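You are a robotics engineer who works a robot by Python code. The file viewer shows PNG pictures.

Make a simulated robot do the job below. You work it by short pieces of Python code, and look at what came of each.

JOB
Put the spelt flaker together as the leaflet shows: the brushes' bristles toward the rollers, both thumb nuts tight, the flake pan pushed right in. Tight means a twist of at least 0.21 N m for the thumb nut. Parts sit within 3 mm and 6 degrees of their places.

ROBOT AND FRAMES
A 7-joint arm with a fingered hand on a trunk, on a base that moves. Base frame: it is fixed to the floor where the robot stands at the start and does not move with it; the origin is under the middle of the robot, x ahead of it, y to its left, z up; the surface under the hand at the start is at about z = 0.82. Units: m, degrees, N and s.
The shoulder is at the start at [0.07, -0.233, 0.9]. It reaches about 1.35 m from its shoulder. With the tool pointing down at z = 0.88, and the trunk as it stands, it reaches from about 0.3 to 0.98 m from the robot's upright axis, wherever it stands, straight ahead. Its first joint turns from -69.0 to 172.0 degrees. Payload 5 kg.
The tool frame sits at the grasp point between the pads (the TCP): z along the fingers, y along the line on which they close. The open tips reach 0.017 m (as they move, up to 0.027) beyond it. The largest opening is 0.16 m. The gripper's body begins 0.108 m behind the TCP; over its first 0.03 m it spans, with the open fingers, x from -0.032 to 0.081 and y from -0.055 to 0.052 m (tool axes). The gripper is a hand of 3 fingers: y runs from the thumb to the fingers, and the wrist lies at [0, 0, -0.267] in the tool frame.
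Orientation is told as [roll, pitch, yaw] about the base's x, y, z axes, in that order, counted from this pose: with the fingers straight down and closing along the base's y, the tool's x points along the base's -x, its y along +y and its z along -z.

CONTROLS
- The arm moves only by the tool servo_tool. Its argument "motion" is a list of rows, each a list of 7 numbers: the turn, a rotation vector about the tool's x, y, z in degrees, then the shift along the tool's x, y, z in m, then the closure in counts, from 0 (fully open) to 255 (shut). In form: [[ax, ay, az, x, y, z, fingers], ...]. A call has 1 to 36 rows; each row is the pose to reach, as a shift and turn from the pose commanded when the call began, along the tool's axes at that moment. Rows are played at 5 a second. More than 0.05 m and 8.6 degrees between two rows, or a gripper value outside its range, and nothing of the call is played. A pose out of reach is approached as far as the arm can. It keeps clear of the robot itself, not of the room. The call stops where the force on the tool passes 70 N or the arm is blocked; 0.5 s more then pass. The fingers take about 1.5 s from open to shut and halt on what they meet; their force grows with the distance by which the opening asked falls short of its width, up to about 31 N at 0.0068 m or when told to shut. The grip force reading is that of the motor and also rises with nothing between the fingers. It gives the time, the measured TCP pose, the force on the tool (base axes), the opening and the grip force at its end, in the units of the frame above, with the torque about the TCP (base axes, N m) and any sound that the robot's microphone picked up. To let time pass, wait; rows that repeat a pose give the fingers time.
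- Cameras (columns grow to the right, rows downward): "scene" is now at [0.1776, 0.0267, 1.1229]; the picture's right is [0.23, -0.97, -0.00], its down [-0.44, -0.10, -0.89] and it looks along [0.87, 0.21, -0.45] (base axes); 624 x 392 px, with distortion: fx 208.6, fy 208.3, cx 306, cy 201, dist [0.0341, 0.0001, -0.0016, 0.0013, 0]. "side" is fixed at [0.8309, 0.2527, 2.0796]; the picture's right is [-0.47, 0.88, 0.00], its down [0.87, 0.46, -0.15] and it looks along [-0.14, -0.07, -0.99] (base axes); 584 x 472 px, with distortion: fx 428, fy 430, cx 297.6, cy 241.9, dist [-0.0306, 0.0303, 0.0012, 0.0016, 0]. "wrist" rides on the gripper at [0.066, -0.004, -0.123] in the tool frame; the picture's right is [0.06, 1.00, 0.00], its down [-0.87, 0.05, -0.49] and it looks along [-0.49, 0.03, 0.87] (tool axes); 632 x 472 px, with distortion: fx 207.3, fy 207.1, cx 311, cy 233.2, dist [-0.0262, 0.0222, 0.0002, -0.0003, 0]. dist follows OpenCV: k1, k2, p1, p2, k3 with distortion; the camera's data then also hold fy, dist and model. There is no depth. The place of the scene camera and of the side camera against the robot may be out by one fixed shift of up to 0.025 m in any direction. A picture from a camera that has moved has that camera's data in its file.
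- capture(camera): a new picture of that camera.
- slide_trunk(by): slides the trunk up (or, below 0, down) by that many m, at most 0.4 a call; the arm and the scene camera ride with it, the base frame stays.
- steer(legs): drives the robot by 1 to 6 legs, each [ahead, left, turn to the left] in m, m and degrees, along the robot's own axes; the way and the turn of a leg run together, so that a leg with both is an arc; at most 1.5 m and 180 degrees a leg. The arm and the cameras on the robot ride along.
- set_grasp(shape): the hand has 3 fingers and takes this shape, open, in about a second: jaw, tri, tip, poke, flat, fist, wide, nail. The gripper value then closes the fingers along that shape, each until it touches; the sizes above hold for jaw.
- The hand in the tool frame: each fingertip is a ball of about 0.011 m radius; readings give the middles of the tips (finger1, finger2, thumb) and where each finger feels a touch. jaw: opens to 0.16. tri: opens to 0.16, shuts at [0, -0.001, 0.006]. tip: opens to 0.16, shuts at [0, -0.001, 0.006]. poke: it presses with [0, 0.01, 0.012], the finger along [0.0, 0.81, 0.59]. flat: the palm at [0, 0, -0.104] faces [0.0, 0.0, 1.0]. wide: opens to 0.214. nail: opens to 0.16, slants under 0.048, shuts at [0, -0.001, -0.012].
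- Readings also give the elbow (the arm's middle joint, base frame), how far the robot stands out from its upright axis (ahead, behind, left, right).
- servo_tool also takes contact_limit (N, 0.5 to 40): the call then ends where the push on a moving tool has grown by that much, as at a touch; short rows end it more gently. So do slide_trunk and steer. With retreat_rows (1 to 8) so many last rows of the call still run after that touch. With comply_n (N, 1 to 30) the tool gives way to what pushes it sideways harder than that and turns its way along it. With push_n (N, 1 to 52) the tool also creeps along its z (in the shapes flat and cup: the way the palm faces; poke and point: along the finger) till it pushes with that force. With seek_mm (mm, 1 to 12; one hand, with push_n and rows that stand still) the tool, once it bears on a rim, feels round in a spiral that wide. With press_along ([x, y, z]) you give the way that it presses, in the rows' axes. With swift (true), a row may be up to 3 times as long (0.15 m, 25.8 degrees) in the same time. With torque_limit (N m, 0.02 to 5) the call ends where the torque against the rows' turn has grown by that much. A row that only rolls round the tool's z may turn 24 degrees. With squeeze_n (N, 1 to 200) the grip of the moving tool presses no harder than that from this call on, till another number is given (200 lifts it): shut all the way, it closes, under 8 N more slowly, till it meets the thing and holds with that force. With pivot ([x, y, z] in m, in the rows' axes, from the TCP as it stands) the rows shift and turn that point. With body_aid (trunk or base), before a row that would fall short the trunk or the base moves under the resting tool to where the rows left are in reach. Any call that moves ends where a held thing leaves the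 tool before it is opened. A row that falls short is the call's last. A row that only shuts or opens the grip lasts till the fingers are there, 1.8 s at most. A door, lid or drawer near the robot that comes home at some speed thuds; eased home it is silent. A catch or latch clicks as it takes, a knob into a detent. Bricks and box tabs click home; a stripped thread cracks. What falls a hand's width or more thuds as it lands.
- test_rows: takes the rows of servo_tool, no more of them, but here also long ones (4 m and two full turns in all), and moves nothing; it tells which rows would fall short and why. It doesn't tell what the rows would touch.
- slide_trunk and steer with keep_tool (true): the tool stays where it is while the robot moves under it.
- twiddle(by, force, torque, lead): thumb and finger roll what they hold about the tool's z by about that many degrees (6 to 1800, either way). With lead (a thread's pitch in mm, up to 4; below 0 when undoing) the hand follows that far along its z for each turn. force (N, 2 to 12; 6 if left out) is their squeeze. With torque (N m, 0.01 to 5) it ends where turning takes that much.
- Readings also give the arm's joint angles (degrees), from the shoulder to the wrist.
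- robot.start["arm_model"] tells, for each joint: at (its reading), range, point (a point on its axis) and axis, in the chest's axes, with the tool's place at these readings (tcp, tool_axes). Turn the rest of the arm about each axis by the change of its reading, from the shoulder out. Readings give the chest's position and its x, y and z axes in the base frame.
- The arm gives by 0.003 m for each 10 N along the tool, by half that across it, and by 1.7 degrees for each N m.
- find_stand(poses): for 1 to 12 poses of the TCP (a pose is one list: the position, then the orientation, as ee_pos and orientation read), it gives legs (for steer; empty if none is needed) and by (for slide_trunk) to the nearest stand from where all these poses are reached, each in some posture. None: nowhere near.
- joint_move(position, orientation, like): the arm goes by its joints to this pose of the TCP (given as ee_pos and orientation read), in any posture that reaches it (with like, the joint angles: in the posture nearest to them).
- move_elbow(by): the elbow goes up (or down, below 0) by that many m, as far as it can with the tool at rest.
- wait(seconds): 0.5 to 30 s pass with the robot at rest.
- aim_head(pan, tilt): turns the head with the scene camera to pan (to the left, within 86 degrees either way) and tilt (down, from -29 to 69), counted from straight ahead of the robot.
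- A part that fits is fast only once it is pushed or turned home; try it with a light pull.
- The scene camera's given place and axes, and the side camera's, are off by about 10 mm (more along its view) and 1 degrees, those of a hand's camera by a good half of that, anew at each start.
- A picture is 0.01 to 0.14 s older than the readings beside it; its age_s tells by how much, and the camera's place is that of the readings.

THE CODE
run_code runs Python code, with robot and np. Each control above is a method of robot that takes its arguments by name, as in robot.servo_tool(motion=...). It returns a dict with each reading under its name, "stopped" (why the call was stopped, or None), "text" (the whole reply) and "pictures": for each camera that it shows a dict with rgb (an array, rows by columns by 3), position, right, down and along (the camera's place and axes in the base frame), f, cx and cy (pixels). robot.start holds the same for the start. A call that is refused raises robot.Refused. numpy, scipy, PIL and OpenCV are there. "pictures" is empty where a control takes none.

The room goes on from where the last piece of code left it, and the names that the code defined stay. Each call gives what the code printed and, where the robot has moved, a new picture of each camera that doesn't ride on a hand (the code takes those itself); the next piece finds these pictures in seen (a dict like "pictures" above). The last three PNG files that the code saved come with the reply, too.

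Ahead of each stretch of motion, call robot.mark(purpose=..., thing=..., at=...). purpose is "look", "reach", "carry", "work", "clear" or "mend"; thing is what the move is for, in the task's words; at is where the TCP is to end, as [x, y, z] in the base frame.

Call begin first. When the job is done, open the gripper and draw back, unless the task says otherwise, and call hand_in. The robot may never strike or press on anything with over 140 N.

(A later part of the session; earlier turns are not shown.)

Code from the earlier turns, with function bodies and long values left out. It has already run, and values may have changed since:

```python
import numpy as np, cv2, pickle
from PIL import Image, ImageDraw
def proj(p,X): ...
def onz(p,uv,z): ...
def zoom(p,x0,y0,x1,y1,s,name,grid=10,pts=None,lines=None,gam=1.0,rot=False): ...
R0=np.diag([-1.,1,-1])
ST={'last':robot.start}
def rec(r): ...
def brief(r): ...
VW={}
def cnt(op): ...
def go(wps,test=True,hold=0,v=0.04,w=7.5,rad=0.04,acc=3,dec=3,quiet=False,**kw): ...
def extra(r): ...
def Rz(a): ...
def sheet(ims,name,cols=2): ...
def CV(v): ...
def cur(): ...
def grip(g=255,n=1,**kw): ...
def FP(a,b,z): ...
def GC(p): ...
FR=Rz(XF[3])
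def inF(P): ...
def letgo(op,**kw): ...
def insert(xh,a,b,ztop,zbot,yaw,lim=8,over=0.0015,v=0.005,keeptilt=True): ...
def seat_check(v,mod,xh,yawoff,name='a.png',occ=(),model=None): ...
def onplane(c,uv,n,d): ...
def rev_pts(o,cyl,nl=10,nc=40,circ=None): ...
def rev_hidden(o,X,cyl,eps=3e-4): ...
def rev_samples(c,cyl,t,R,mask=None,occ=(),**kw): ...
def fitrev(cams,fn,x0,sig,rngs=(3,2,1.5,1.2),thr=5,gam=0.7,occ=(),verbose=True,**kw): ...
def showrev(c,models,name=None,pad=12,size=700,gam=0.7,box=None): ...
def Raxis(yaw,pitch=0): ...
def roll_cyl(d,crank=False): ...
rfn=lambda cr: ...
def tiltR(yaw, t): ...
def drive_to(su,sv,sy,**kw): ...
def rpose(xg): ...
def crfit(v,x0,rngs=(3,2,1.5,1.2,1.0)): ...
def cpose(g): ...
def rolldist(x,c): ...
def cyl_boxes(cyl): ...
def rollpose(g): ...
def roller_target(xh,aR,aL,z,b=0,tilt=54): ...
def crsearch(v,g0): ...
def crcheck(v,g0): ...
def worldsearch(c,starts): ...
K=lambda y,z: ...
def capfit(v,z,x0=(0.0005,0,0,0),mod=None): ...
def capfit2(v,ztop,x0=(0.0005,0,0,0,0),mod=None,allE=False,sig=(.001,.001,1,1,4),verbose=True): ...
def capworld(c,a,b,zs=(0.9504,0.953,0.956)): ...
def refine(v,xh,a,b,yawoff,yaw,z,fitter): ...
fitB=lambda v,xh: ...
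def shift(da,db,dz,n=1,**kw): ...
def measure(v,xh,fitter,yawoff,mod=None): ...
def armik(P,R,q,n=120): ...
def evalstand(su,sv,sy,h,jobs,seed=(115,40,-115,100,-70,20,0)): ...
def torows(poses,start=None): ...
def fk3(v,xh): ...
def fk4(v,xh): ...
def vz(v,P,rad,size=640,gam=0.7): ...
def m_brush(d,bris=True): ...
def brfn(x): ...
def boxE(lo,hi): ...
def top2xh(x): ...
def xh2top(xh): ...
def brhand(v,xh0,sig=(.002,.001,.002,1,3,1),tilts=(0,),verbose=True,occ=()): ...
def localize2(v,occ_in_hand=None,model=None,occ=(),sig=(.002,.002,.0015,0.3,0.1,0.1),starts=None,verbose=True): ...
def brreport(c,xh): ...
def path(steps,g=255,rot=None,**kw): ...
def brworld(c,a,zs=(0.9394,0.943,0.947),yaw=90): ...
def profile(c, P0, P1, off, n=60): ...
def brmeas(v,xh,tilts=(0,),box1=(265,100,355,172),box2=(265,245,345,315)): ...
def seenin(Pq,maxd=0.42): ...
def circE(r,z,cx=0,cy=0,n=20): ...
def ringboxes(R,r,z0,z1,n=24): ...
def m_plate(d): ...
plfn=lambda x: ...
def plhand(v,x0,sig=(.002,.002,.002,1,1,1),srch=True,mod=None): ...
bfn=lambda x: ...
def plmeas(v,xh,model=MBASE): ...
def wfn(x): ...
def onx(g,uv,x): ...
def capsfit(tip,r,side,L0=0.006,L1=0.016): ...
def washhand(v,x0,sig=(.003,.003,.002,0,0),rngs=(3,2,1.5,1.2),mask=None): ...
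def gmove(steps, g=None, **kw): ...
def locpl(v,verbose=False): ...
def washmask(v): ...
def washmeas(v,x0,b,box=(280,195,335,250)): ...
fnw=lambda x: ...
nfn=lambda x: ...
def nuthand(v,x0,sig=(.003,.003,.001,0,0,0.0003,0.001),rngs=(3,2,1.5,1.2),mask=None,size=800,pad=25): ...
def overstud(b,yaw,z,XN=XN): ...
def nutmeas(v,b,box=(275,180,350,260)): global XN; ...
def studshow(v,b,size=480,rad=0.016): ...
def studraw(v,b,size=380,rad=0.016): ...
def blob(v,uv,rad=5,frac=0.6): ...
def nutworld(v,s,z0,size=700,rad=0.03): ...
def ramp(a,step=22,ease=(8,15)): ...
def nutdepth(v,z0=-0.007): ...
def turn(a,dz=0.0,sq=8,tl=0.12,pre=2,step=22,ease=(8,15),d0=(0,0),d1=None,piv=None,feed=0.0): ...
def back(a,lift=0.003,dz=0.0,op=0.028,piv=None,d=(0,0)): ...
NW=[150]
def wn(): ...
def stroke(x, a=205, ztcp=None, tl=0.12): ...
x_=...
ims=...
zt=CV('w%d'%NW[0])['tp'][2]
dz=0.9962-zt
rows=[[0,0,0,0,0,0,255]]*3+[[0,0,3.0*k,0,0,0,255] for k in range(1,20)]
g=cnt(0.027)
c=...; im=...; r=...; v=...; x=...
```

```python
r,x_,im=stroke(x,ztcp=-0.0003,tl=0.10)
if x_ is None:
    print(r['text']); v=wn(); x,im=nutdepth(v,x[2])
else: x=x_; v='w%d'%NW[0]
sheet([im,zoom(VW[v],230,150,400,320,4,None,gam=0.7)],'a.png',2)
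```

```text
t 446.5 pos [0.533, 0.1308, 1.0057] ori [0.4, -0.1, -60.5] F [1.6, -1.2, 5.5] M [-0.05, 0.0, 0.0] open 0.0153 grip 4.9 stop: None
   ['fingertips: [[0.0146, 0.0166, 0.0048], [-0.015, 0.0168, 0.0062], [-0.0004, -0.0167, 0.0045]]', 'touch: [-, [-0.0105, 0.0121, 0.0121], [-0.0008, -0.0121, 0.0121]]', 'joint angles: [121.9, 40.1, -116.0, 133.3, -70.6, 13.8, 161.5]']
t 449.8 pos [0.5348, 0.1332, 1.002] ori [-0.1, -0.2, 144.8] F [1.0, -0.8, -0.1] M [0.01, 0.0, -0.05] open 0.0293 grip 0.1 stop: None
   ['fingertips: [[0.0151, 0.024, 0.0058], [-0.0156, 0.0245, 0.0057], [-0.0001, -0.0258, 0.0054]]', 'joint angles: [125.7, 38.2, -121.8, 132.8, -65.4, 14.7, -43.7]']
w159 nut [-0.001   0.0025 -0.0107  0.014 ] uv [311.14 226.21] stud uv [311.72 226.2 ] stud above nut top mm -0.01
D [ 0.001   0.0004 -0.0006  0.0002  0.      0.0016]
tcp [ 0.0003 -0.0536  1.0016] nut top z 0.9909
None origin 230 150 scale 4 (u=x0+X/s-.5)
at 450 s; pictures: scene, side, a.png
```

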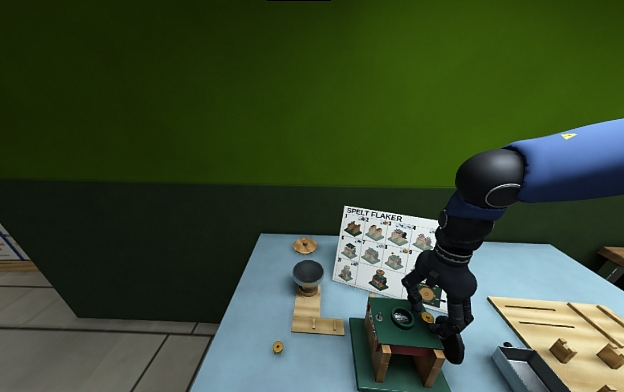

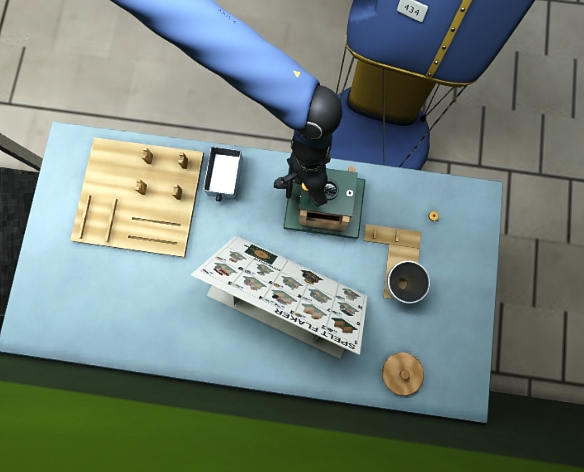

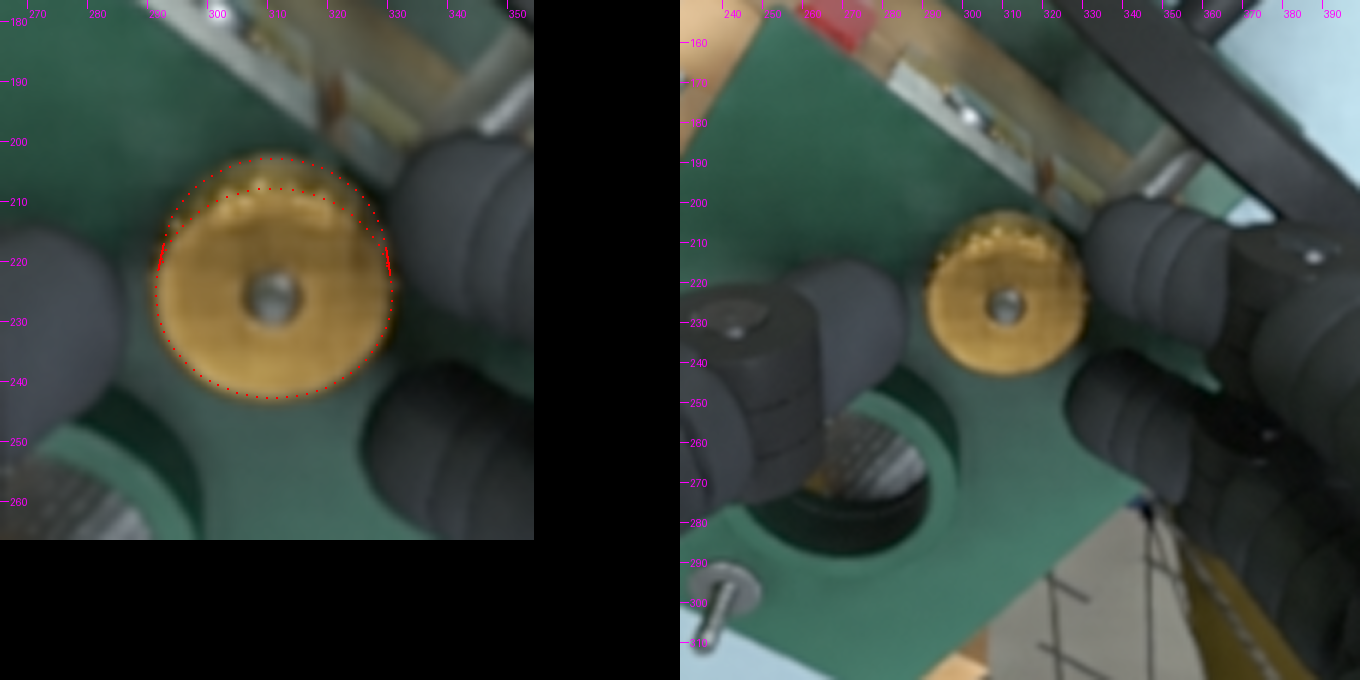

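```python
ims=[]
for v in ['w148','w150','w151','w152','w153','w154','w155','w156','w158','w159']:
    g=GC(VW[v]); g['mask']=washmask(v); c=CV(v); c['mask']=g['mask']
    fn=lambda x:([[x[2]-0.0092,x[2],x[3]]],FP(x[0],x[1],0),FR)
    z0=0.9955-0.0006*len(ims)
    xx=fitrev([c],fn,[0,-0.055,z0,0.0141],(.001,.00001,.003,.0003),rngs=(3,2,1.5,1.2),nc=48,nl=3,verbose=False)
    uv=proj(c,FP(xx[0],xx[1],xx[2]))[0]; print(v,np.round(xx,4),np.round(uv,1))
    sub=cv2.getRectSubPix(VW[v]['rgb'].astype(np.float32),(17,17),(float(uv[0]),float(uv[1])))
    ims.append(Image.fromarray(np.clip(cv2.resize(sub,(340,340),interpolation=cv2.INTER_CUBIC)*1.3,0,255).astype(np.uint8)))
sheet(ims,'a.png',5)
```

```text
w148 [-0.0022 -0.055   0.9933  0.0142] [314.1 232. ]
w150 [-0.002  -0.055   0.9929  0.0142] [310.6 230.3]
w151 [-0.0022 -0.055   0.9919  0.0143] [311.6 227. ]
w152 [-0.0021 -0.055   0.9915  0.0142] [310.6 228.3]
w153 [-0.0019 -0.055   0.9914  0.0142] [310.7 229.1]
w154 [-0.0019 -0.055   0.9907  0.0141] [311.6 227.4]
w155 [-0.0019 -0.055   0.99    0.0142] [310.7 226.9]
w156 [-0.0018 -0.055   0.9894  0.0142] [310.5 228.1]
w158 [-0.0016 -0.055   0.9892  0.0141] [309.4 228.1]
w159 [-0.0018 -0.055   0.9889  0.0142] [311.2 226.2]
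at 450 s; pictures: a.png
```

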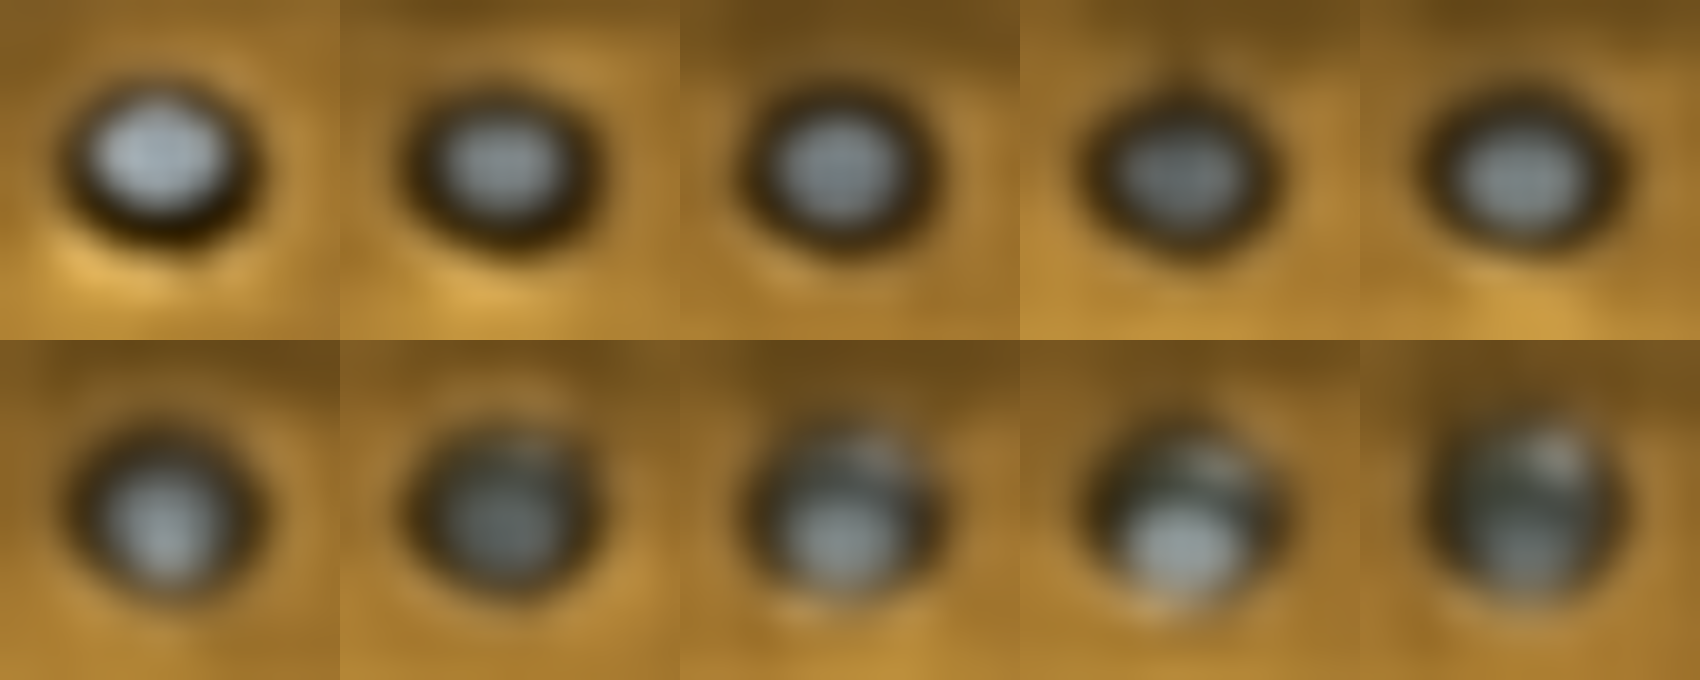

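```python
def stroke(x,a=205,ztcp=None,tl=0.12,feed=0.0015):
    _,Rc=cur(); G=Rc@R0.T; off=np.array([x[0],x[1]-0.0024,0]); d=(G@off)[:2]*0.6
    piv=[float(-(x[0]-0.6*off[0])*0.7),float(x[1]-0.6*off[1]),0.0]
    r=turn(a,d0=d,d1=d+np.array([0.0004,-0.0003]),piv=piv,tl=tl,dz=ztcp or 0.0,feed=feed)
    if r['stopped'] is not None: return r,None,None
    r2=back(a,piv=piv,dz=feed,lift=0.004,d=(-0.0004,0.0003)); v=wn(); x,im=nutdepth(v,x[2]-0.0005); c=locpl(v); print('tcp',inF(c['tp']),'nut top z %.4f'%(c['tp'][2]+x[2])); return r,x,im
r,x_,im=stroke(x,ztcp=-0.0003,tl=0.10)
if x_ is None:
    print(r['text']); v=wn(); x,im=nutdepth(v,x[2])
else: x=x_; v='w%d'%NW[0]
sheet([im,zoom(VW[v],230,150,400,320,4,None,gam=0.7)],'a.png',2)
```

```text
t 453.3 pos [0.5347, 0.1282, 1.0052] ori [0.4, 0.1, -31.5] F [-1.6, 1.1, 3.6] M [0.01, 0.02, -0.02] open 0.016 grip 5.7 stop: stopped in row 14: the torque grew by the amount asked; the commanded pose is now the measured one
   ['fingertips: [[0.015, 0.0149, 0.0052], [-0.015, 0.0172, 0.0045], [0.0, -0.017, 0.0042]]', 'touch: [[0.01, 0.0118, 0.012], [-0.0093, 0.0129, 0.0121], [0.0005, -0.0102, 0.0123]]', 'joint angles: [122.6, 40.3, -116.8, 133.2, -69.9, 14.4, 132.2]']
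time_s: 453.3
ee_pos: [0.5347, 0.1282, 1.0052]
orientation: [0.4, 0.1, -31.5]
ft_force: [-1.6, 1.1, 3.6]
moment: [0.01, 0.02, -0.02]
opening: 0.016
grip_force: 5.7
shape: tip
fingertips: [[0.015, 0.0149, 0.0052], [-0.015, 0.0172, 0.0045], [0.0, -0.017, 0.0042]]
touch: [[0.01, 0.0118, 0.012], [-0.0093, 0.0129, 0.0121], [0.0005, -0.0102, 0.0123]]
joint angles: [122.6, 40.3, -116.8, 133.2, -69.9, 14.4, 132.2]
elbow: [0.5062, -0.2776, 1.4965]
joints allow a turn about the tool's z of: [40.0, -300.0]
trunk travel left (down, up): [-0.659, 0.281]
robot x, y, heading: [-0.0535, 0.1955, 11.2]
stands out: [0.63, 0.28, 0.28, 0.671]
chest position: [-0.048, 0.1899, 1.2686]
chest axes: [[0.9818, 0.1899, -0.0036], [-0.1899, 0.9818, 0.0041], [0.0043, -0.0033, 1.0]]
head pan, tilt: [13.3, 26.7]
stopped in row 14: the torque grew by the amount asked; the commanded pose is now the measured one
w160 nut [ 0.0024  0.0024 -0.0136  0.014 ] uv [310.75 228.46] stud uv [311.06 230.21] stud above nut top mm 2.67
None origin 230 150 scale 4 (u=x0+X/s-.5)
at 453 s; pictures: scene, side, a.png
```

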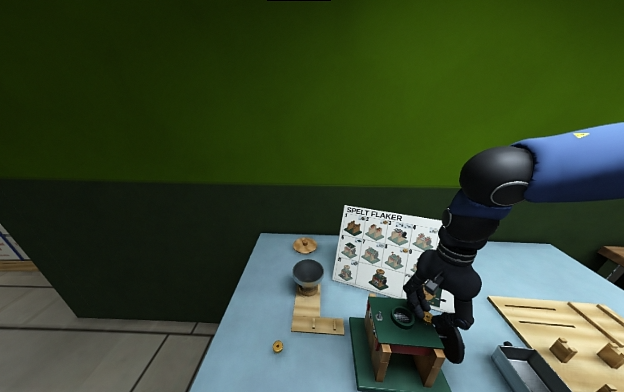

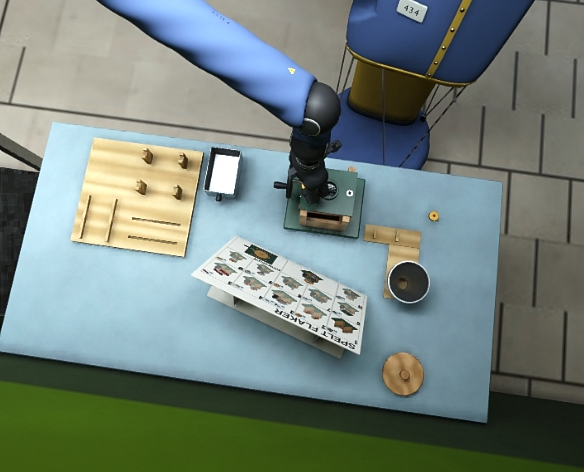

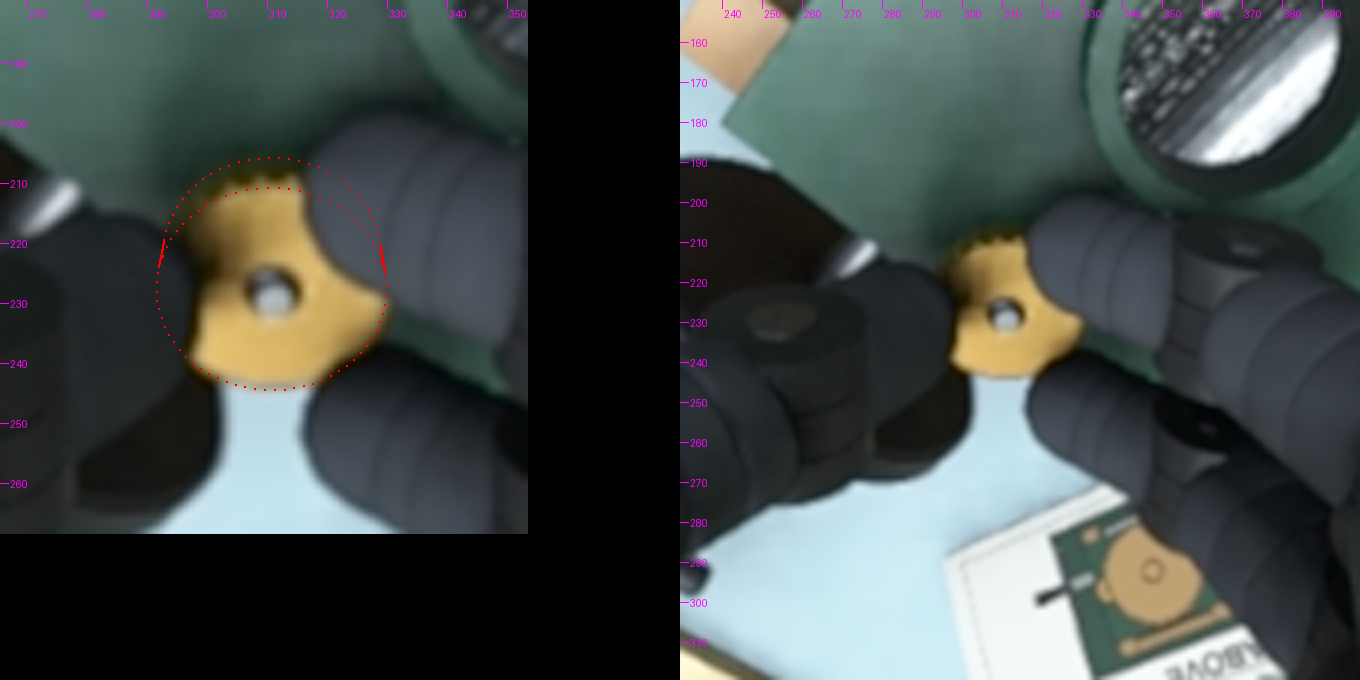

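```python
r=back(174,lift=0.004,dz=0.0)
v=wn(); x,im0=nutdepth(v,-0.013); c=locpl(v); print('tcp',inF(c['tp']),'nut top z %.4f'%(c['tp'][2]+x[2]))
g=GC(VW[v]); xs=np.ravel(onz(g,proj(g,x[:3])[0],0.9905-c['tp'][2])); print('nut in hand',xs)
dz=0.9957-c['tp'][2]; dx,dy=xs[0],xs[1]-0.0022
r=gmove([(dx,dy,dz*0.4),(dx,dy,dz*0.8),(dx,dy,dz)],contact_limit=3)
v=wn(); x,im=nutdepth(v,-0.005); c=locpl(v); print('tcp',inF(c['tp'])); sheet([im0,im],'a.png',2)
```

```text
t 456.1 pos [0.5362, 0.1321, 1.0023] ori [-0.2, 0.0, 142.8] F [0.9, -0.2, 0.2] M [-0.02, 0.01, 0.04] open 0.0282 grip 0.0 stop: None
   ['fingertips: [[0.0149, 0.0239, 0.0054], [-0.0146, 0.0239, 0.0053], [0.0006, -0.0257, 0.0046]]', 'joint angles: [125.8, 38.4, -121.4, 133.0, -65.9, 14.6, -41.7]']
w161 nut [ 0.0001  0.0018 -0.0119  0.014 ] uv [310.03 226.77] stud uv [311.03 225.52] stud above nut top mm -1.91
D [ 0.0006 -0.0002 -0.0009  0.0003  0.      0.0019]
tcp [ 0.0002 -0.0546  1.0022] nut top z 0.9903
nut in hand [ 0.      0.0018 -0.0117]
t 457.0 pos [0.5366, 0.1317, 0.9982] ori [-0.3, -0.1, 142.5] F [0.3, 0.1, -0.2] M [-0.01, -0.01, 0.02] open 0.0282 grip 0.0 stop: None
    fingertips: [[0.0149, 0.0239, 0.0054], [-0.0146, 0.0239, 0.0053], [0.0006, -0.0257, 0.0046]]
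    joint angles: [125.2, 38.4, -121.5, 132.8, -65.7, 14.0, -41.6]
    joints allow a turn about the tool's z of: [210.0, -130.0]
w162 nut [ 0.      0.0026 -0.005   0.014 ] uv [311.18 231.47] stud uv [311.77 230.82] stud above nut top mm -0.99
D [ 0.0009  0.0008 -0.0017 -0.0001 -0.      0.005 ]
tcp [ 0.0013 -0.0545  0.9961]
at 457 s; pictures: scene, side, a.png
```

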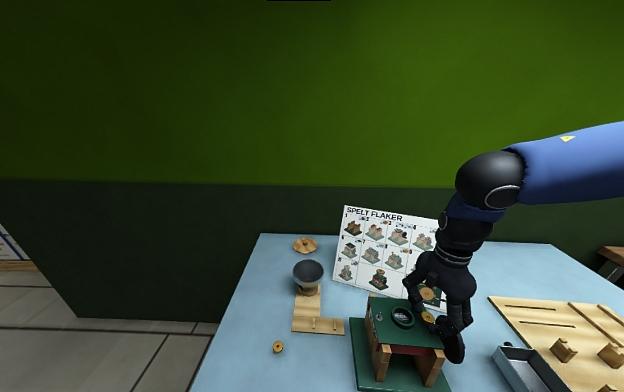

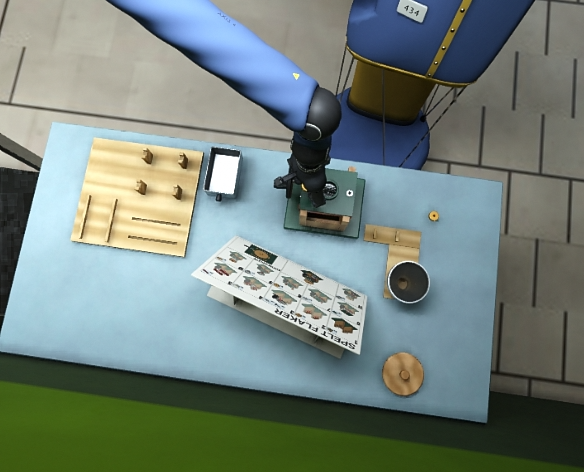

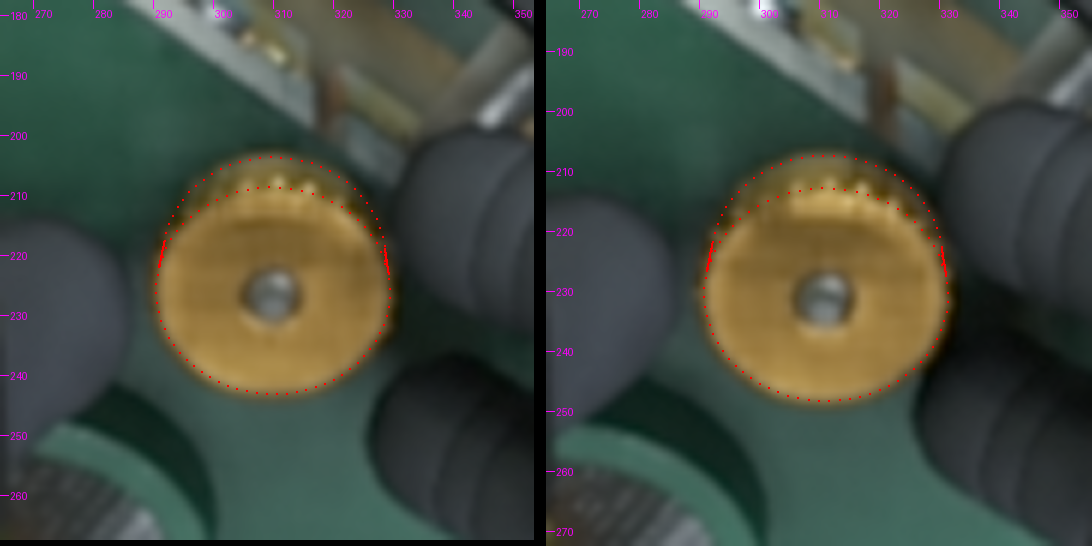

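```python
rows=[[0,0,0,0,0,0.0003,255]]*4+[[0,0,2.8*k,0,0,0.0003,255] for k in range(1,21)]
r=rec(robot.servo_tool(motion=[[float(q) for q in w_] for w_ in rows],pivot=[0,0.0024,0],squeeze_n=25,torque_limit=0.27)); ST['g']=255; print(r['text'])
v=wn(); x,im=nutdepth(v,-0.005); c=locpl(v); print('tcp',inF(c['tp'])); sheet([im,zoom(VW[v],230,150,400,320,4,None,gam=0.7)],'a.png',2)
```

```text
time_s: 463.0
ee_pos: [0.5356, 0.1325, 0.9971]
orientation: [-0.3, -0.2, 114.6]
ft_force: [1.8, 2.5, -0.1]
moment: [0.03, 0.0, 0.22]
opening: 0.0179
grip_force: 25.3
shape: tip
fingertips: [[0.0147, 0.0175, 0.005], [-0.0147, 0.0154, 0.0046], [-0.0005, -0.0202, 0.0042]]
touch: [[0.0112, 0.0125, 0.0047], [-0.0089, 0.0112, 0.0049], [0.0008, -0.0111, 0.0038]]
joint angles: [124.5, 38.6, -120.8, 132.8, -66.3, 13.7, -13.6]
elbow: [0.5026, -0.2694, 1.5113]
joints allow a turn about the tool's z of: [180.0, -160.0]
trunk travel left (down, up): [-0.66, 0.28]
robot x, y, heading: [-0.0535, 0.1956, 11.3]
stands out: [0.643, 0.28, 0.28, 0.659]
chest position: [-0.046, 0.1913, 1.2685]
chest axes: [[0.9818, 0.1901, -0.0041], [-0.1901, 0.9818, 0.0036], [0.0047, -0.0028, 1.0]]
head pan, tilt: [13.3, 26.7]
stopped in row 15: the torque grew by the amount asked; the commanded pose is now the measured one
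w163 nut [-0.0016  0.0026 -0.0034  0.014 ] uv [311.23 230.43] stud uv [311.76 228.12] stud above nut top mm -3.52
D [ 0.0018  0.0008 -0.0013 -0.0002  0.0001  0.0032]
tcp [ 0.0021 -0.0542  0.9956]
None origin 230 150 scale 4 (u=x0+X/s-.5)
at 463 s; pictures: scene, side, a.png
```

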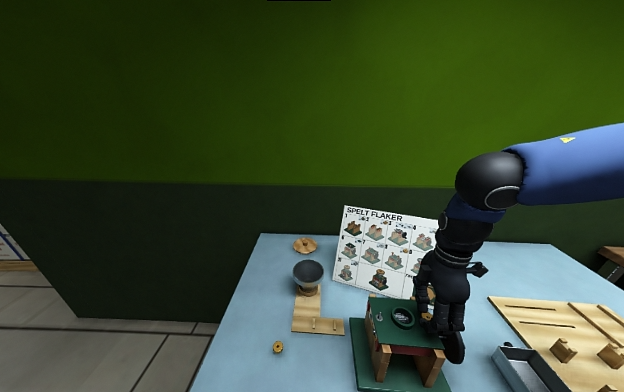

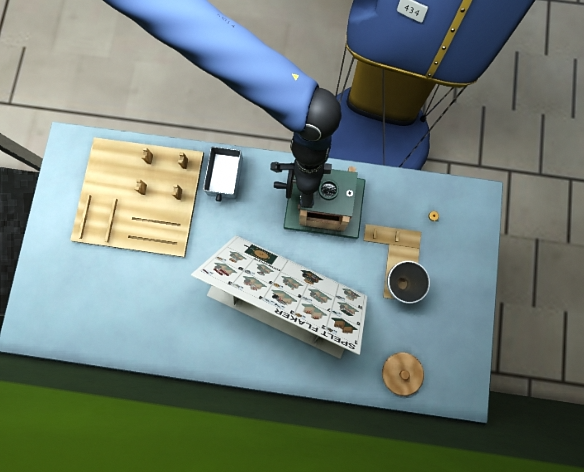

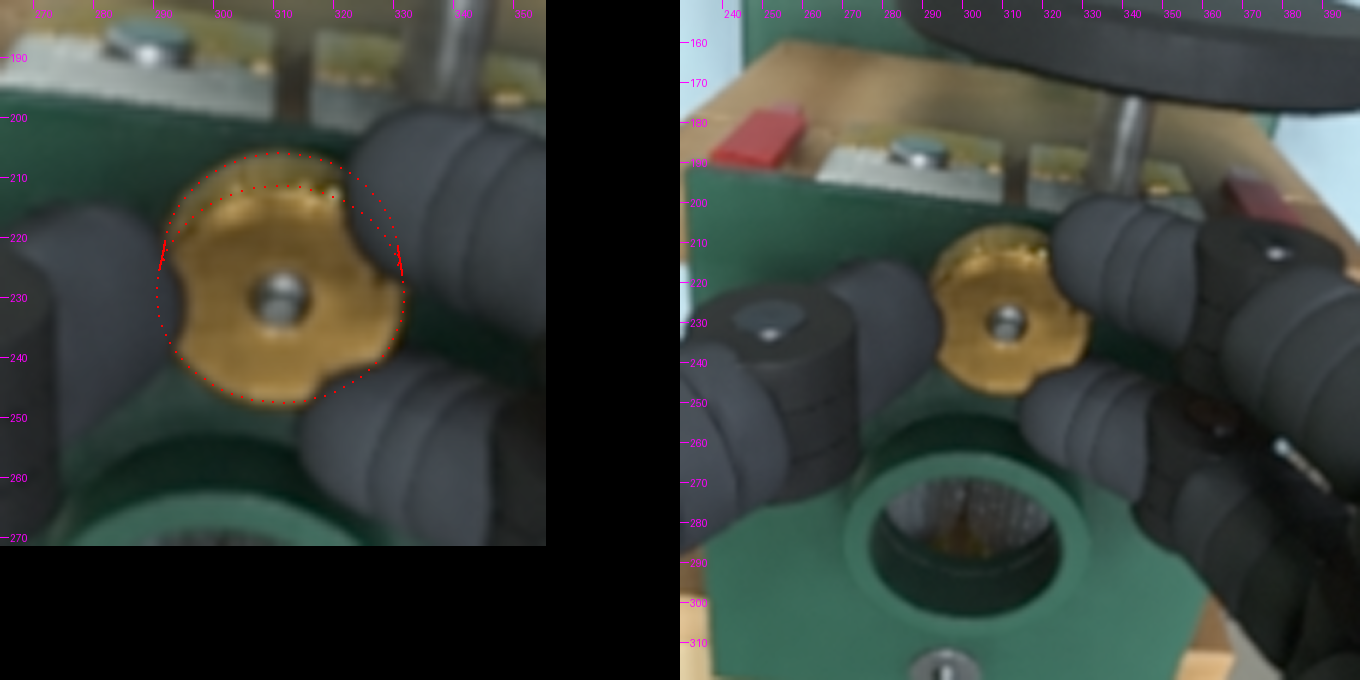

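```python
rows=[[0,0,a,0,0,0,255] for a in (1.7,3.4,5.0,5.0)]
r=rec(robot.servo_tool(motion=[[float(q) for q in w_] for w_ in rows],pivot=[0,0.0024,0],torque_limit=0.15)); print(r['text'])
v=wn(); zoom(VW[v],230,150,400,320,4,'a.png',gam=0.7)
```

```text
time_s: 464.2
ee_pos: [0.5358, 0.1323, 0.997]
orientation: [-0.3, -0.4, 109.6]
ft_force: [3.8, 2.9, 1.0]
moment: [-0.03, -0.02, 0.3]
opening: 0.0179
grip_force: 24.9
shape: tip
fingertips: [[0.0147, 0.0175, 0.005], [-0.0147, 0.0154, 0.0046], [-0.0005, -0.0202, 0.0042]]
touch: [[0.01, 0.0116, 0.0048], [-0.009, 0.011, 0.0048], [0.0006, -0.011, 0.0035]]
joint angles: [124.2, 38.8, -120.5, 132.8, -66.6, 13.7, -8.8]
elbow: [0.5065, -0.2664, 1.5096]
joints allow a turn about the tool's z of: [180.0, -160.0]
trunk travel left (down, up): [-0.66, 0.28]
robot x, y, heading: [-0.0535, 0.1956, 11.3]
stands out: [0.643, 0.28, 0.28, 0.661]
chest position: [-0.0458, 0.1914, 1.2685]
chest axes: [[0.9817, 0.1902, -0.0042], [-0.1902, 0.9817, 0.0036], [0.0048, -0.0027, 1.0]]
head pan, tilt: [13.3, 26.7]
a.png origin 230 150 scale 4 (u=x0+X/s-.5)
at 464 s; pictures: scene, side, a.png
```

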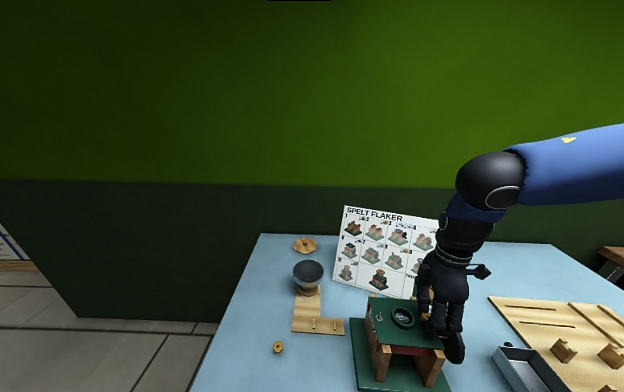

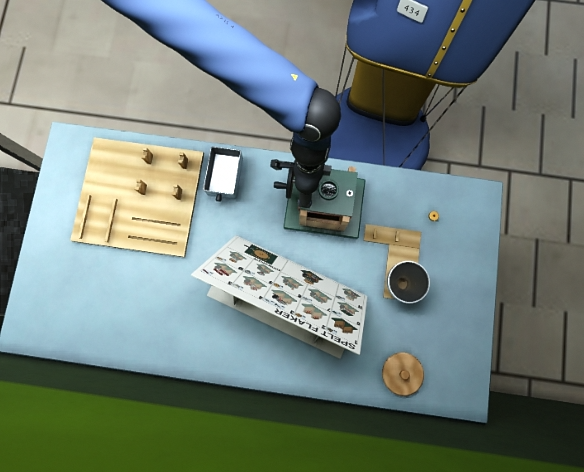

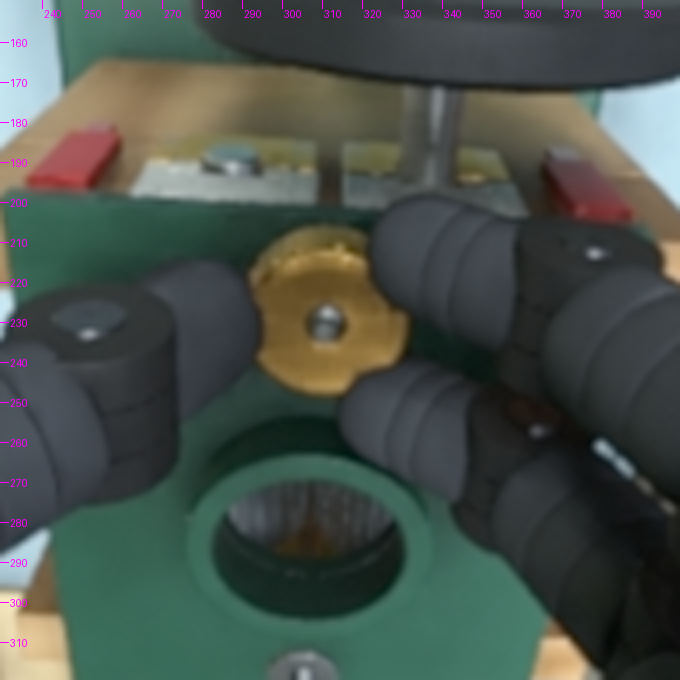

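```python
p0,Rc=cur(); up=p0+np.array([-0.002,0.004,0.034])
robot.mark(purpose='clear',thing='thumb nut',at=[float(q) for q in up])
g=cnt(0.032)
r=gmove([(0,0,0),(0,0,0.004),(0,0,0.016),(0,0,0.032)],g=g)
yawn=122
hov=np.array([0.398,0.4839,0.885])-Rz(yawn)@np.array([0,0.0028,0])
robot.mark(purpose='reach',thing='thumb nut',at=[float(hov[0]),float(hov[1]),0.8405])
r=go([([0.50,0.24,1.045],112,cnt(0.04)),([0.425,0.42,0.99],118,cnt(0.045)),(hov+[0,0,0.03],yawn,cnt(0.045)),(hov,yawn,cnt(0.045))],v=0.045,rad=0.05)
if r is not None:
    extra(r); v=wn(); c=CV(v); G=c['tR']@R0.T
    x0=G.T@(np.array([0.398,0.4839,0.8358])-c['tp']); print(x0)
    xn,im=nuthand(v,[*x0,0,0,0.0141,0.009],sig=(.004,.004,.0015,0,0,0.00005,0.0005),rngs=(5,3,2,1.5,1.2),pad=40); sheet([im,zoom(VW[v],0,0,632,472,1,None,grid=50,gam=0.7)],'a.png',2)
```

```text
t 467.1 pos [0.5351, 0.1314, 1.0285] ori [-0.2, -0.1, 109.0] F [0.5, -0.2, -0.1] M [-0.01, 0.02, -0.02] open 0.0323 grip 0.1 stop: None
    fingertips: [[0.0152, 0.0268, 0.0063], [-0.0146, 0.0268, 0.0054], [0.0004, -0.0277, 0.0051]]
    joint angles: [126.6, 39.2, -118.7, 132.8, -68.3, 17.1, -8.2]
    joints allow a turn about the tool's z of: [180.0, -160.0]
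t 470.5 pos [0.3978, 0.4857, 0.8845] ori [0.0, 0.0, 122.0] F [0.4, 0.5, 0.1] M [0.03, 0.01, 0.02] open 0.0442 grip 0.1 stop: None
    fingertips: [[0.0145, 0.0324, 0.0068], [-0.0153, 0.0328, 0.0061], [0.0001, -0.0341, 0.005]]
    joint angles: [110.8, -4.1, -112.6, 116.3, -59.8, 8.3, 7.5]
    joints allow a turn about the tool's z of: [170.0, -180.0]
    fingertips: [[0.0145, 0.0324, 0.0068], [-0.0153, 0.0328, 0.0061], [0.0001, -0.0341, 0.005]]
    joint angles: [110.8, -4.1, -112.6, 116.3, -59.8, 8.3, 7.5]
    joints allow a turn about the tool's z of: [170.0, -180.0]
[-0.0016  0.0018 -0.0492]
fitrev n 91 rms px 0.94 x [-0.0005  0.0035 -0.0547  0.      0.      0.0141  0.0004] sd [0.0004 0.0001 0.001  0.     0.     0.0001 0.0004]
None origin 0 0 scale 1 (u=x0+X/s-.5)
at 471 s; pictures: scene, side, a.png
```

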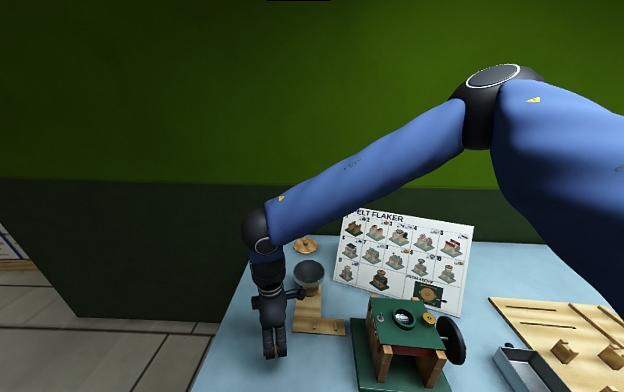

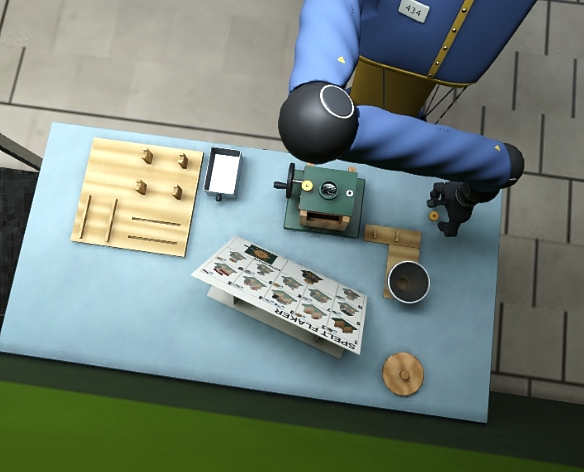

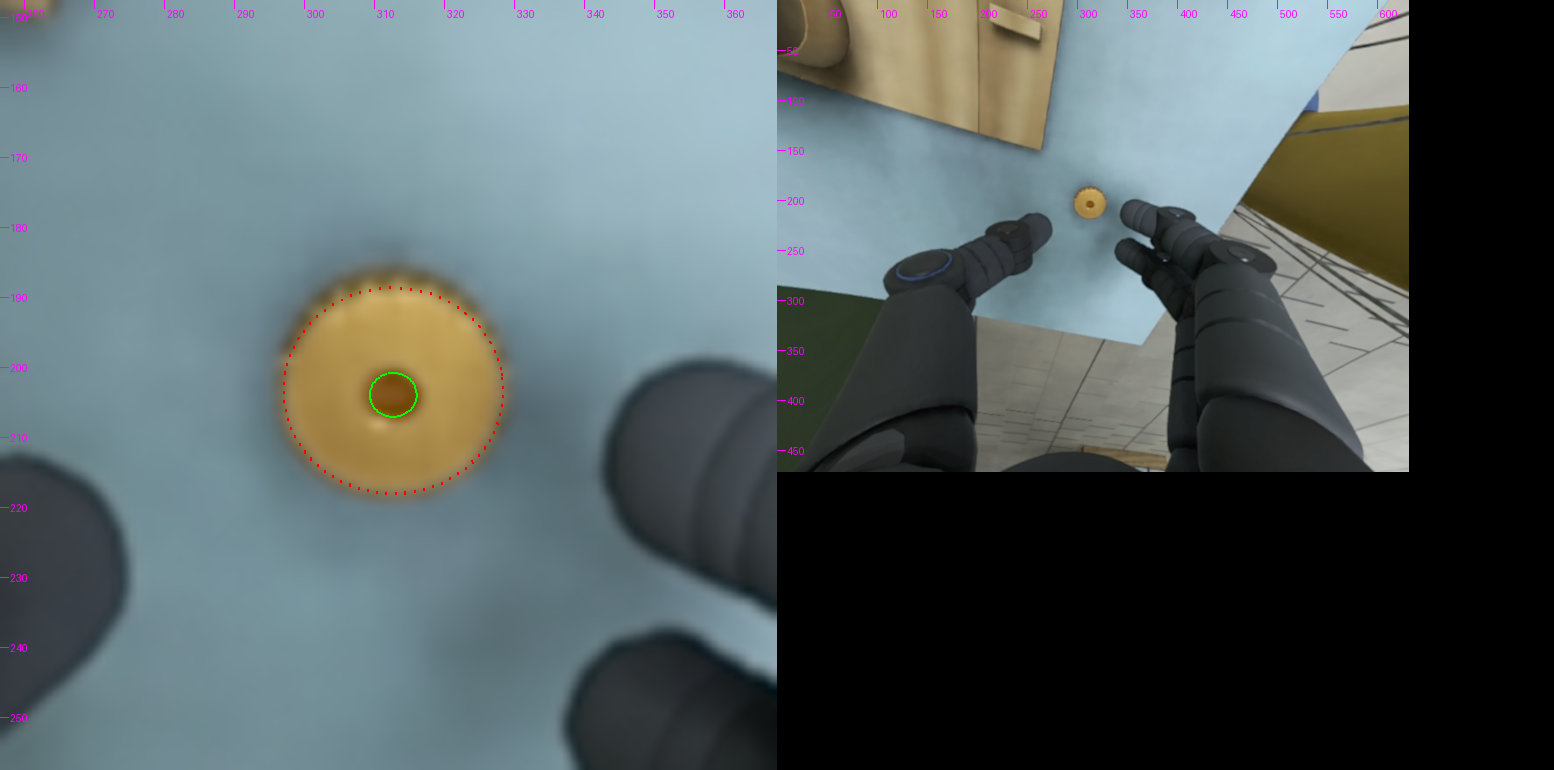

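```python
xn,im=nuthand(v,[-0.002,0.0033,-0.0495,0,0,0.0141,0.009],sig=(.002,.002,.0015,0,0,0.00003,0.00005),rngs=(1.5,1.2,1.0),pad=25)
xo,_=nuthand('w133',[0.003,0.004,-0.052,0,0,0.0141,0.009],sig=(.002,.002,.0015,0,0,0.00003,0.00005),rngs=(1.5,1.2,1.0),pad=25)
im.save('a.png')
g=GC(VW[v]); xs=np.ravel(onz(g,proj(g,xn[:3])[0],-0.0495)); print(xs)
dx,dy,dz=xs[0],xs[1]-0.0027,-0.0448
r=gmove([(dx*f,dy*f,z) for f,z in [(0.3,-0.006),(0.8,-0.018),(1,-0.031),(1,-0.039),(1,-0.043),(1,dz)]],contact_limit=3)
v=wn(); xn,im=nuthand(v,[0,0.0028,-0.0045,0,0,0.0141,0.009],sig=(.002,.002,.0015,0,0,0.00003,0.00005),rngs=(2,1.5,1.2,1.0),pad=45); im.save('a.png')
```

```text
fitrev n 67 rms px 0.33 x [-0.0006  0.0034 -0.0546  0.      0.      0.0141  0.009 ] sd [0.0003 0.0001 0.0009 0.     0.     0.     0.0001]
fitrev n 71 rms px 0.32 x [ 0.0035  0.0041 -0.0529  0.      0.      0.0141  0.009 ] sd [0.0003 0.0001 0.0008 0.     0.     0.     0.0001]
[-0.0026  0.0033 -0.0495]
t 473.0 pos [0.4013, 0.4842, 0.8396] ori [0.0, 0.0, 122.0] F [0.5, 0.2, -0.2] M [-0.01, 0.02, 0.01] open 0.0442 grip 0.0 stop: None
    fingertips: [[0.0145, 0.0324, 0.0068], [-0.0153, 0.0328, 0.0061], [0.0001, -0.0341, 0.005]]
    joint angles: [107.9, -5.1, -115.8, 115.2, -58.3, 5.0, 6.6]
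    joints allow a turn about the tool's z of: [170.0, -180.0]
fitrev n 64 rms px 0.34 x [ 0.0024  0.0041 -0.0071  0.      0.      0.0141  0.009 ] sd [0.0003 0.0001 0.0006 0.     0.     0.     0.    ]
at 473 s; pictures: scene, side, a.png
```

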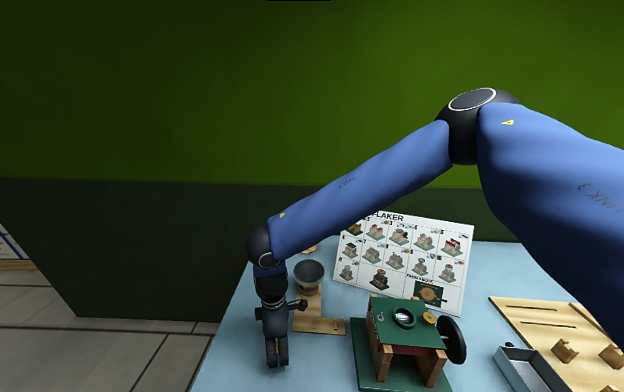

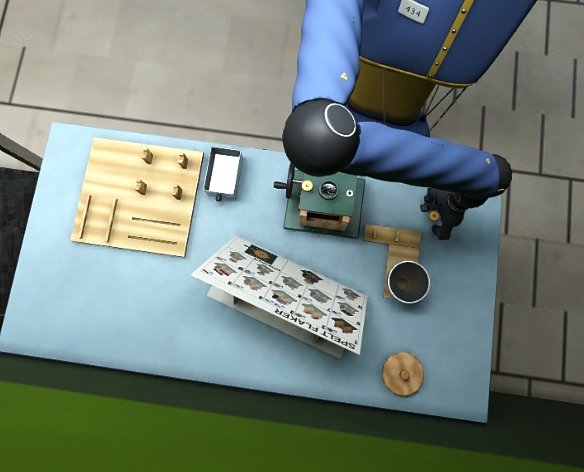

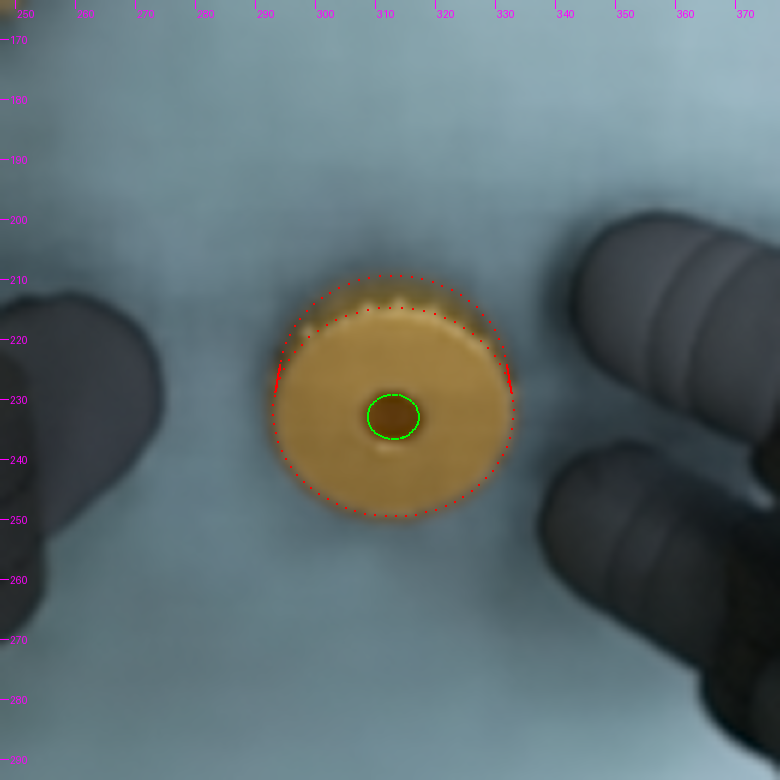

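```python
r=gmove([(0.0018,0.0013,-0.0015),(0.002,0.0013,-0.003)],g=cnt(0.036),contact_limit=2.5)
if r['stopped'] is None:
    r=grip(255,4,squeeze_n=14)
v=wn(); xn,im=nuthand(v,[0,0.0028,-0.0045,0,0,0.0141,0.009],sig=(.002,.002,.0015,0,0,0.00003,0.00005),rngs=(2,1.5,1.2,1.0),pad=45,mask=washmask(v)); im.save('a.png')
```

```text
t 474.3 pos [0.4005, 0.4847, 0.837] ori [0.0, 0.0, 122.0] F [0.2, 0.0, 5.6] M [-0.04, -0.02, 0.0] open 0.0369 grip 0.1 stop: stopped in row 2: the force on the tool changed by as much as was asked; the commanded pose now lies on the row's line, as far along as the tool got
    fingertips: [[0.0146, 0.0283, 0.0058], [-0.0145, 0.0282, 0.0062], [0.0002, -0.0305, 0.0053]]
    touch: [[0.0136, 0.0271, 0.0178], [-0.0158, 0.0261, 0.0181], [-0.0009, -0.0344, 0.0181]]
    joint angles: [107.7, -5.2, -115.8, 115.3, -58.3, 4.7, 6.7]
    joints allow a turn about the tool's z of: [170.0, -180.0]
    stopped in row 2: the force on the tool changed by as much as was asked; the commanded pose now lies on the row's line, as far along as the tool got
fitrev n 68 rms px 0.31 x [ 0.0014  0.0041 -0.005   0.      0.      0.0141  0.009 ] sd [0.0003 0.0001 0.0005 0.     0.     0.     0.    ]
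at 474 s; pictures: scene, side, a.png
```

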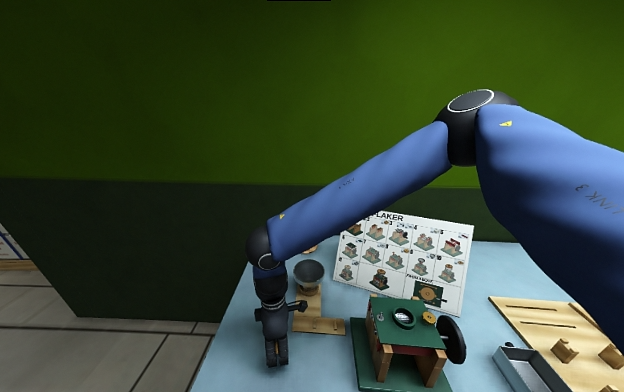

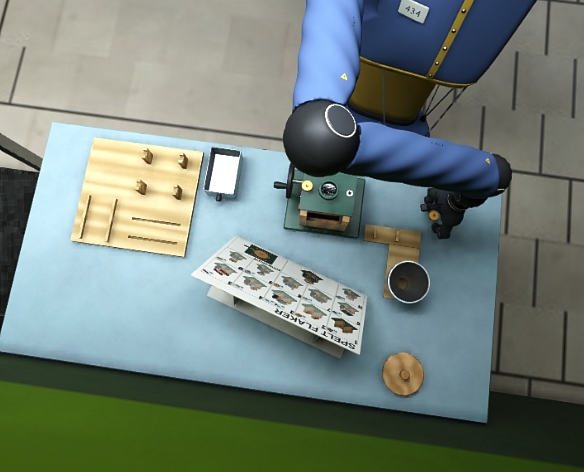

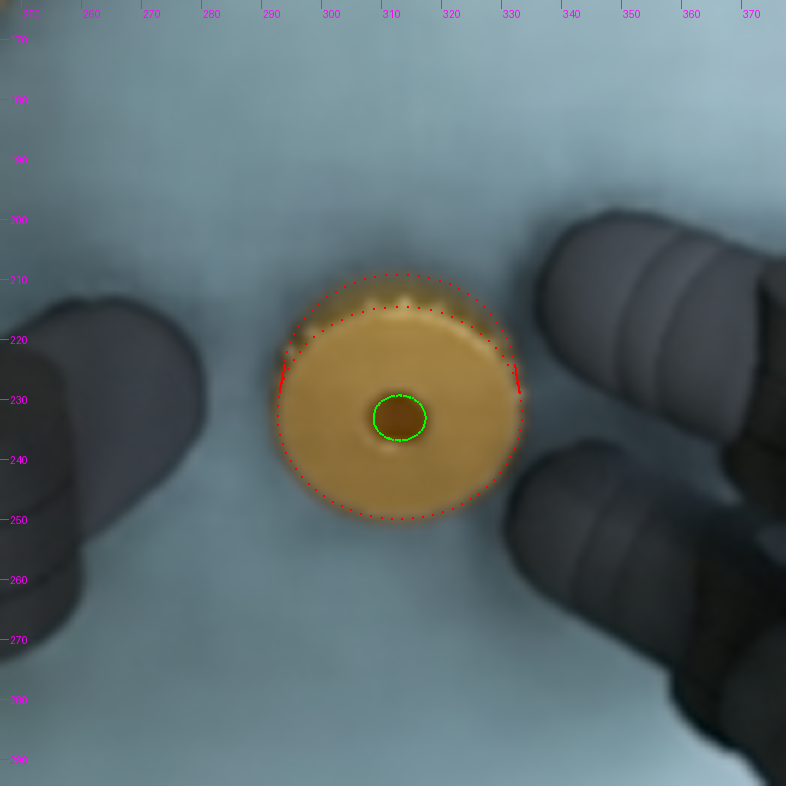

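```python
g0=ST['g']
rows=[[-0.0,0,0,-0.0005,0.001,-0.002,g0+12]]+[[0,0,0,-0.0005,0.001,-0.002,255]]*5
r=rec(robot.servo_tool(motion=[[float(q) for q in w_] for w_ in rows],squeeze_n=14)); ST['g']=255; brief(r); extra(r)
v=wn(); xn,im=nuthand(v,[0,0.0028,-0.004,0,0,0.014,0.009],sig=(.002,.002,.0003,0,0,0.0003,0.0005),rngs=(2,1.5,1.2,1.0),pad=45,mask=washmask(v)); im.save('a.png')
```

```text
t 475.7 pos [0.3987, 0.485, 0.8392] ori [0.1, 0.0, 122.0] F [-0.8, -0.5, 1.8] M [0.02, 0.05, -0.04] open 0.0227 grip 14.2 stop: None
    mean force: [-0.54, -0.08, 1.01]
    fingertips: [[0.0154, 0.0198, 0.0062], [-0.0153, 0.0177, 0.0056], [-0.0002, -0.0194, 0.0032]]
    touch: [[0.011, 0.013, 0.0051], [-0.008, 0.0133, 0.0048], [0.0004, -0.0103, 0.0028]]
    joint angles: [107.7, -5.3, -115.7, 115.3, -58.3, 4.9, 6.8]
    joints allow a turn about the tool's z of: [170.0, -180.0]
fitrev n 41 rms px 0.30 x [-0.0009  0.0035 -0.004   0.      0.      0.0139  0.0092] sd [0.0002 0.0001 0.0003 0.     0.     0.0001 0.0004]
at 476 s; pictures: scene, side, a.png
```

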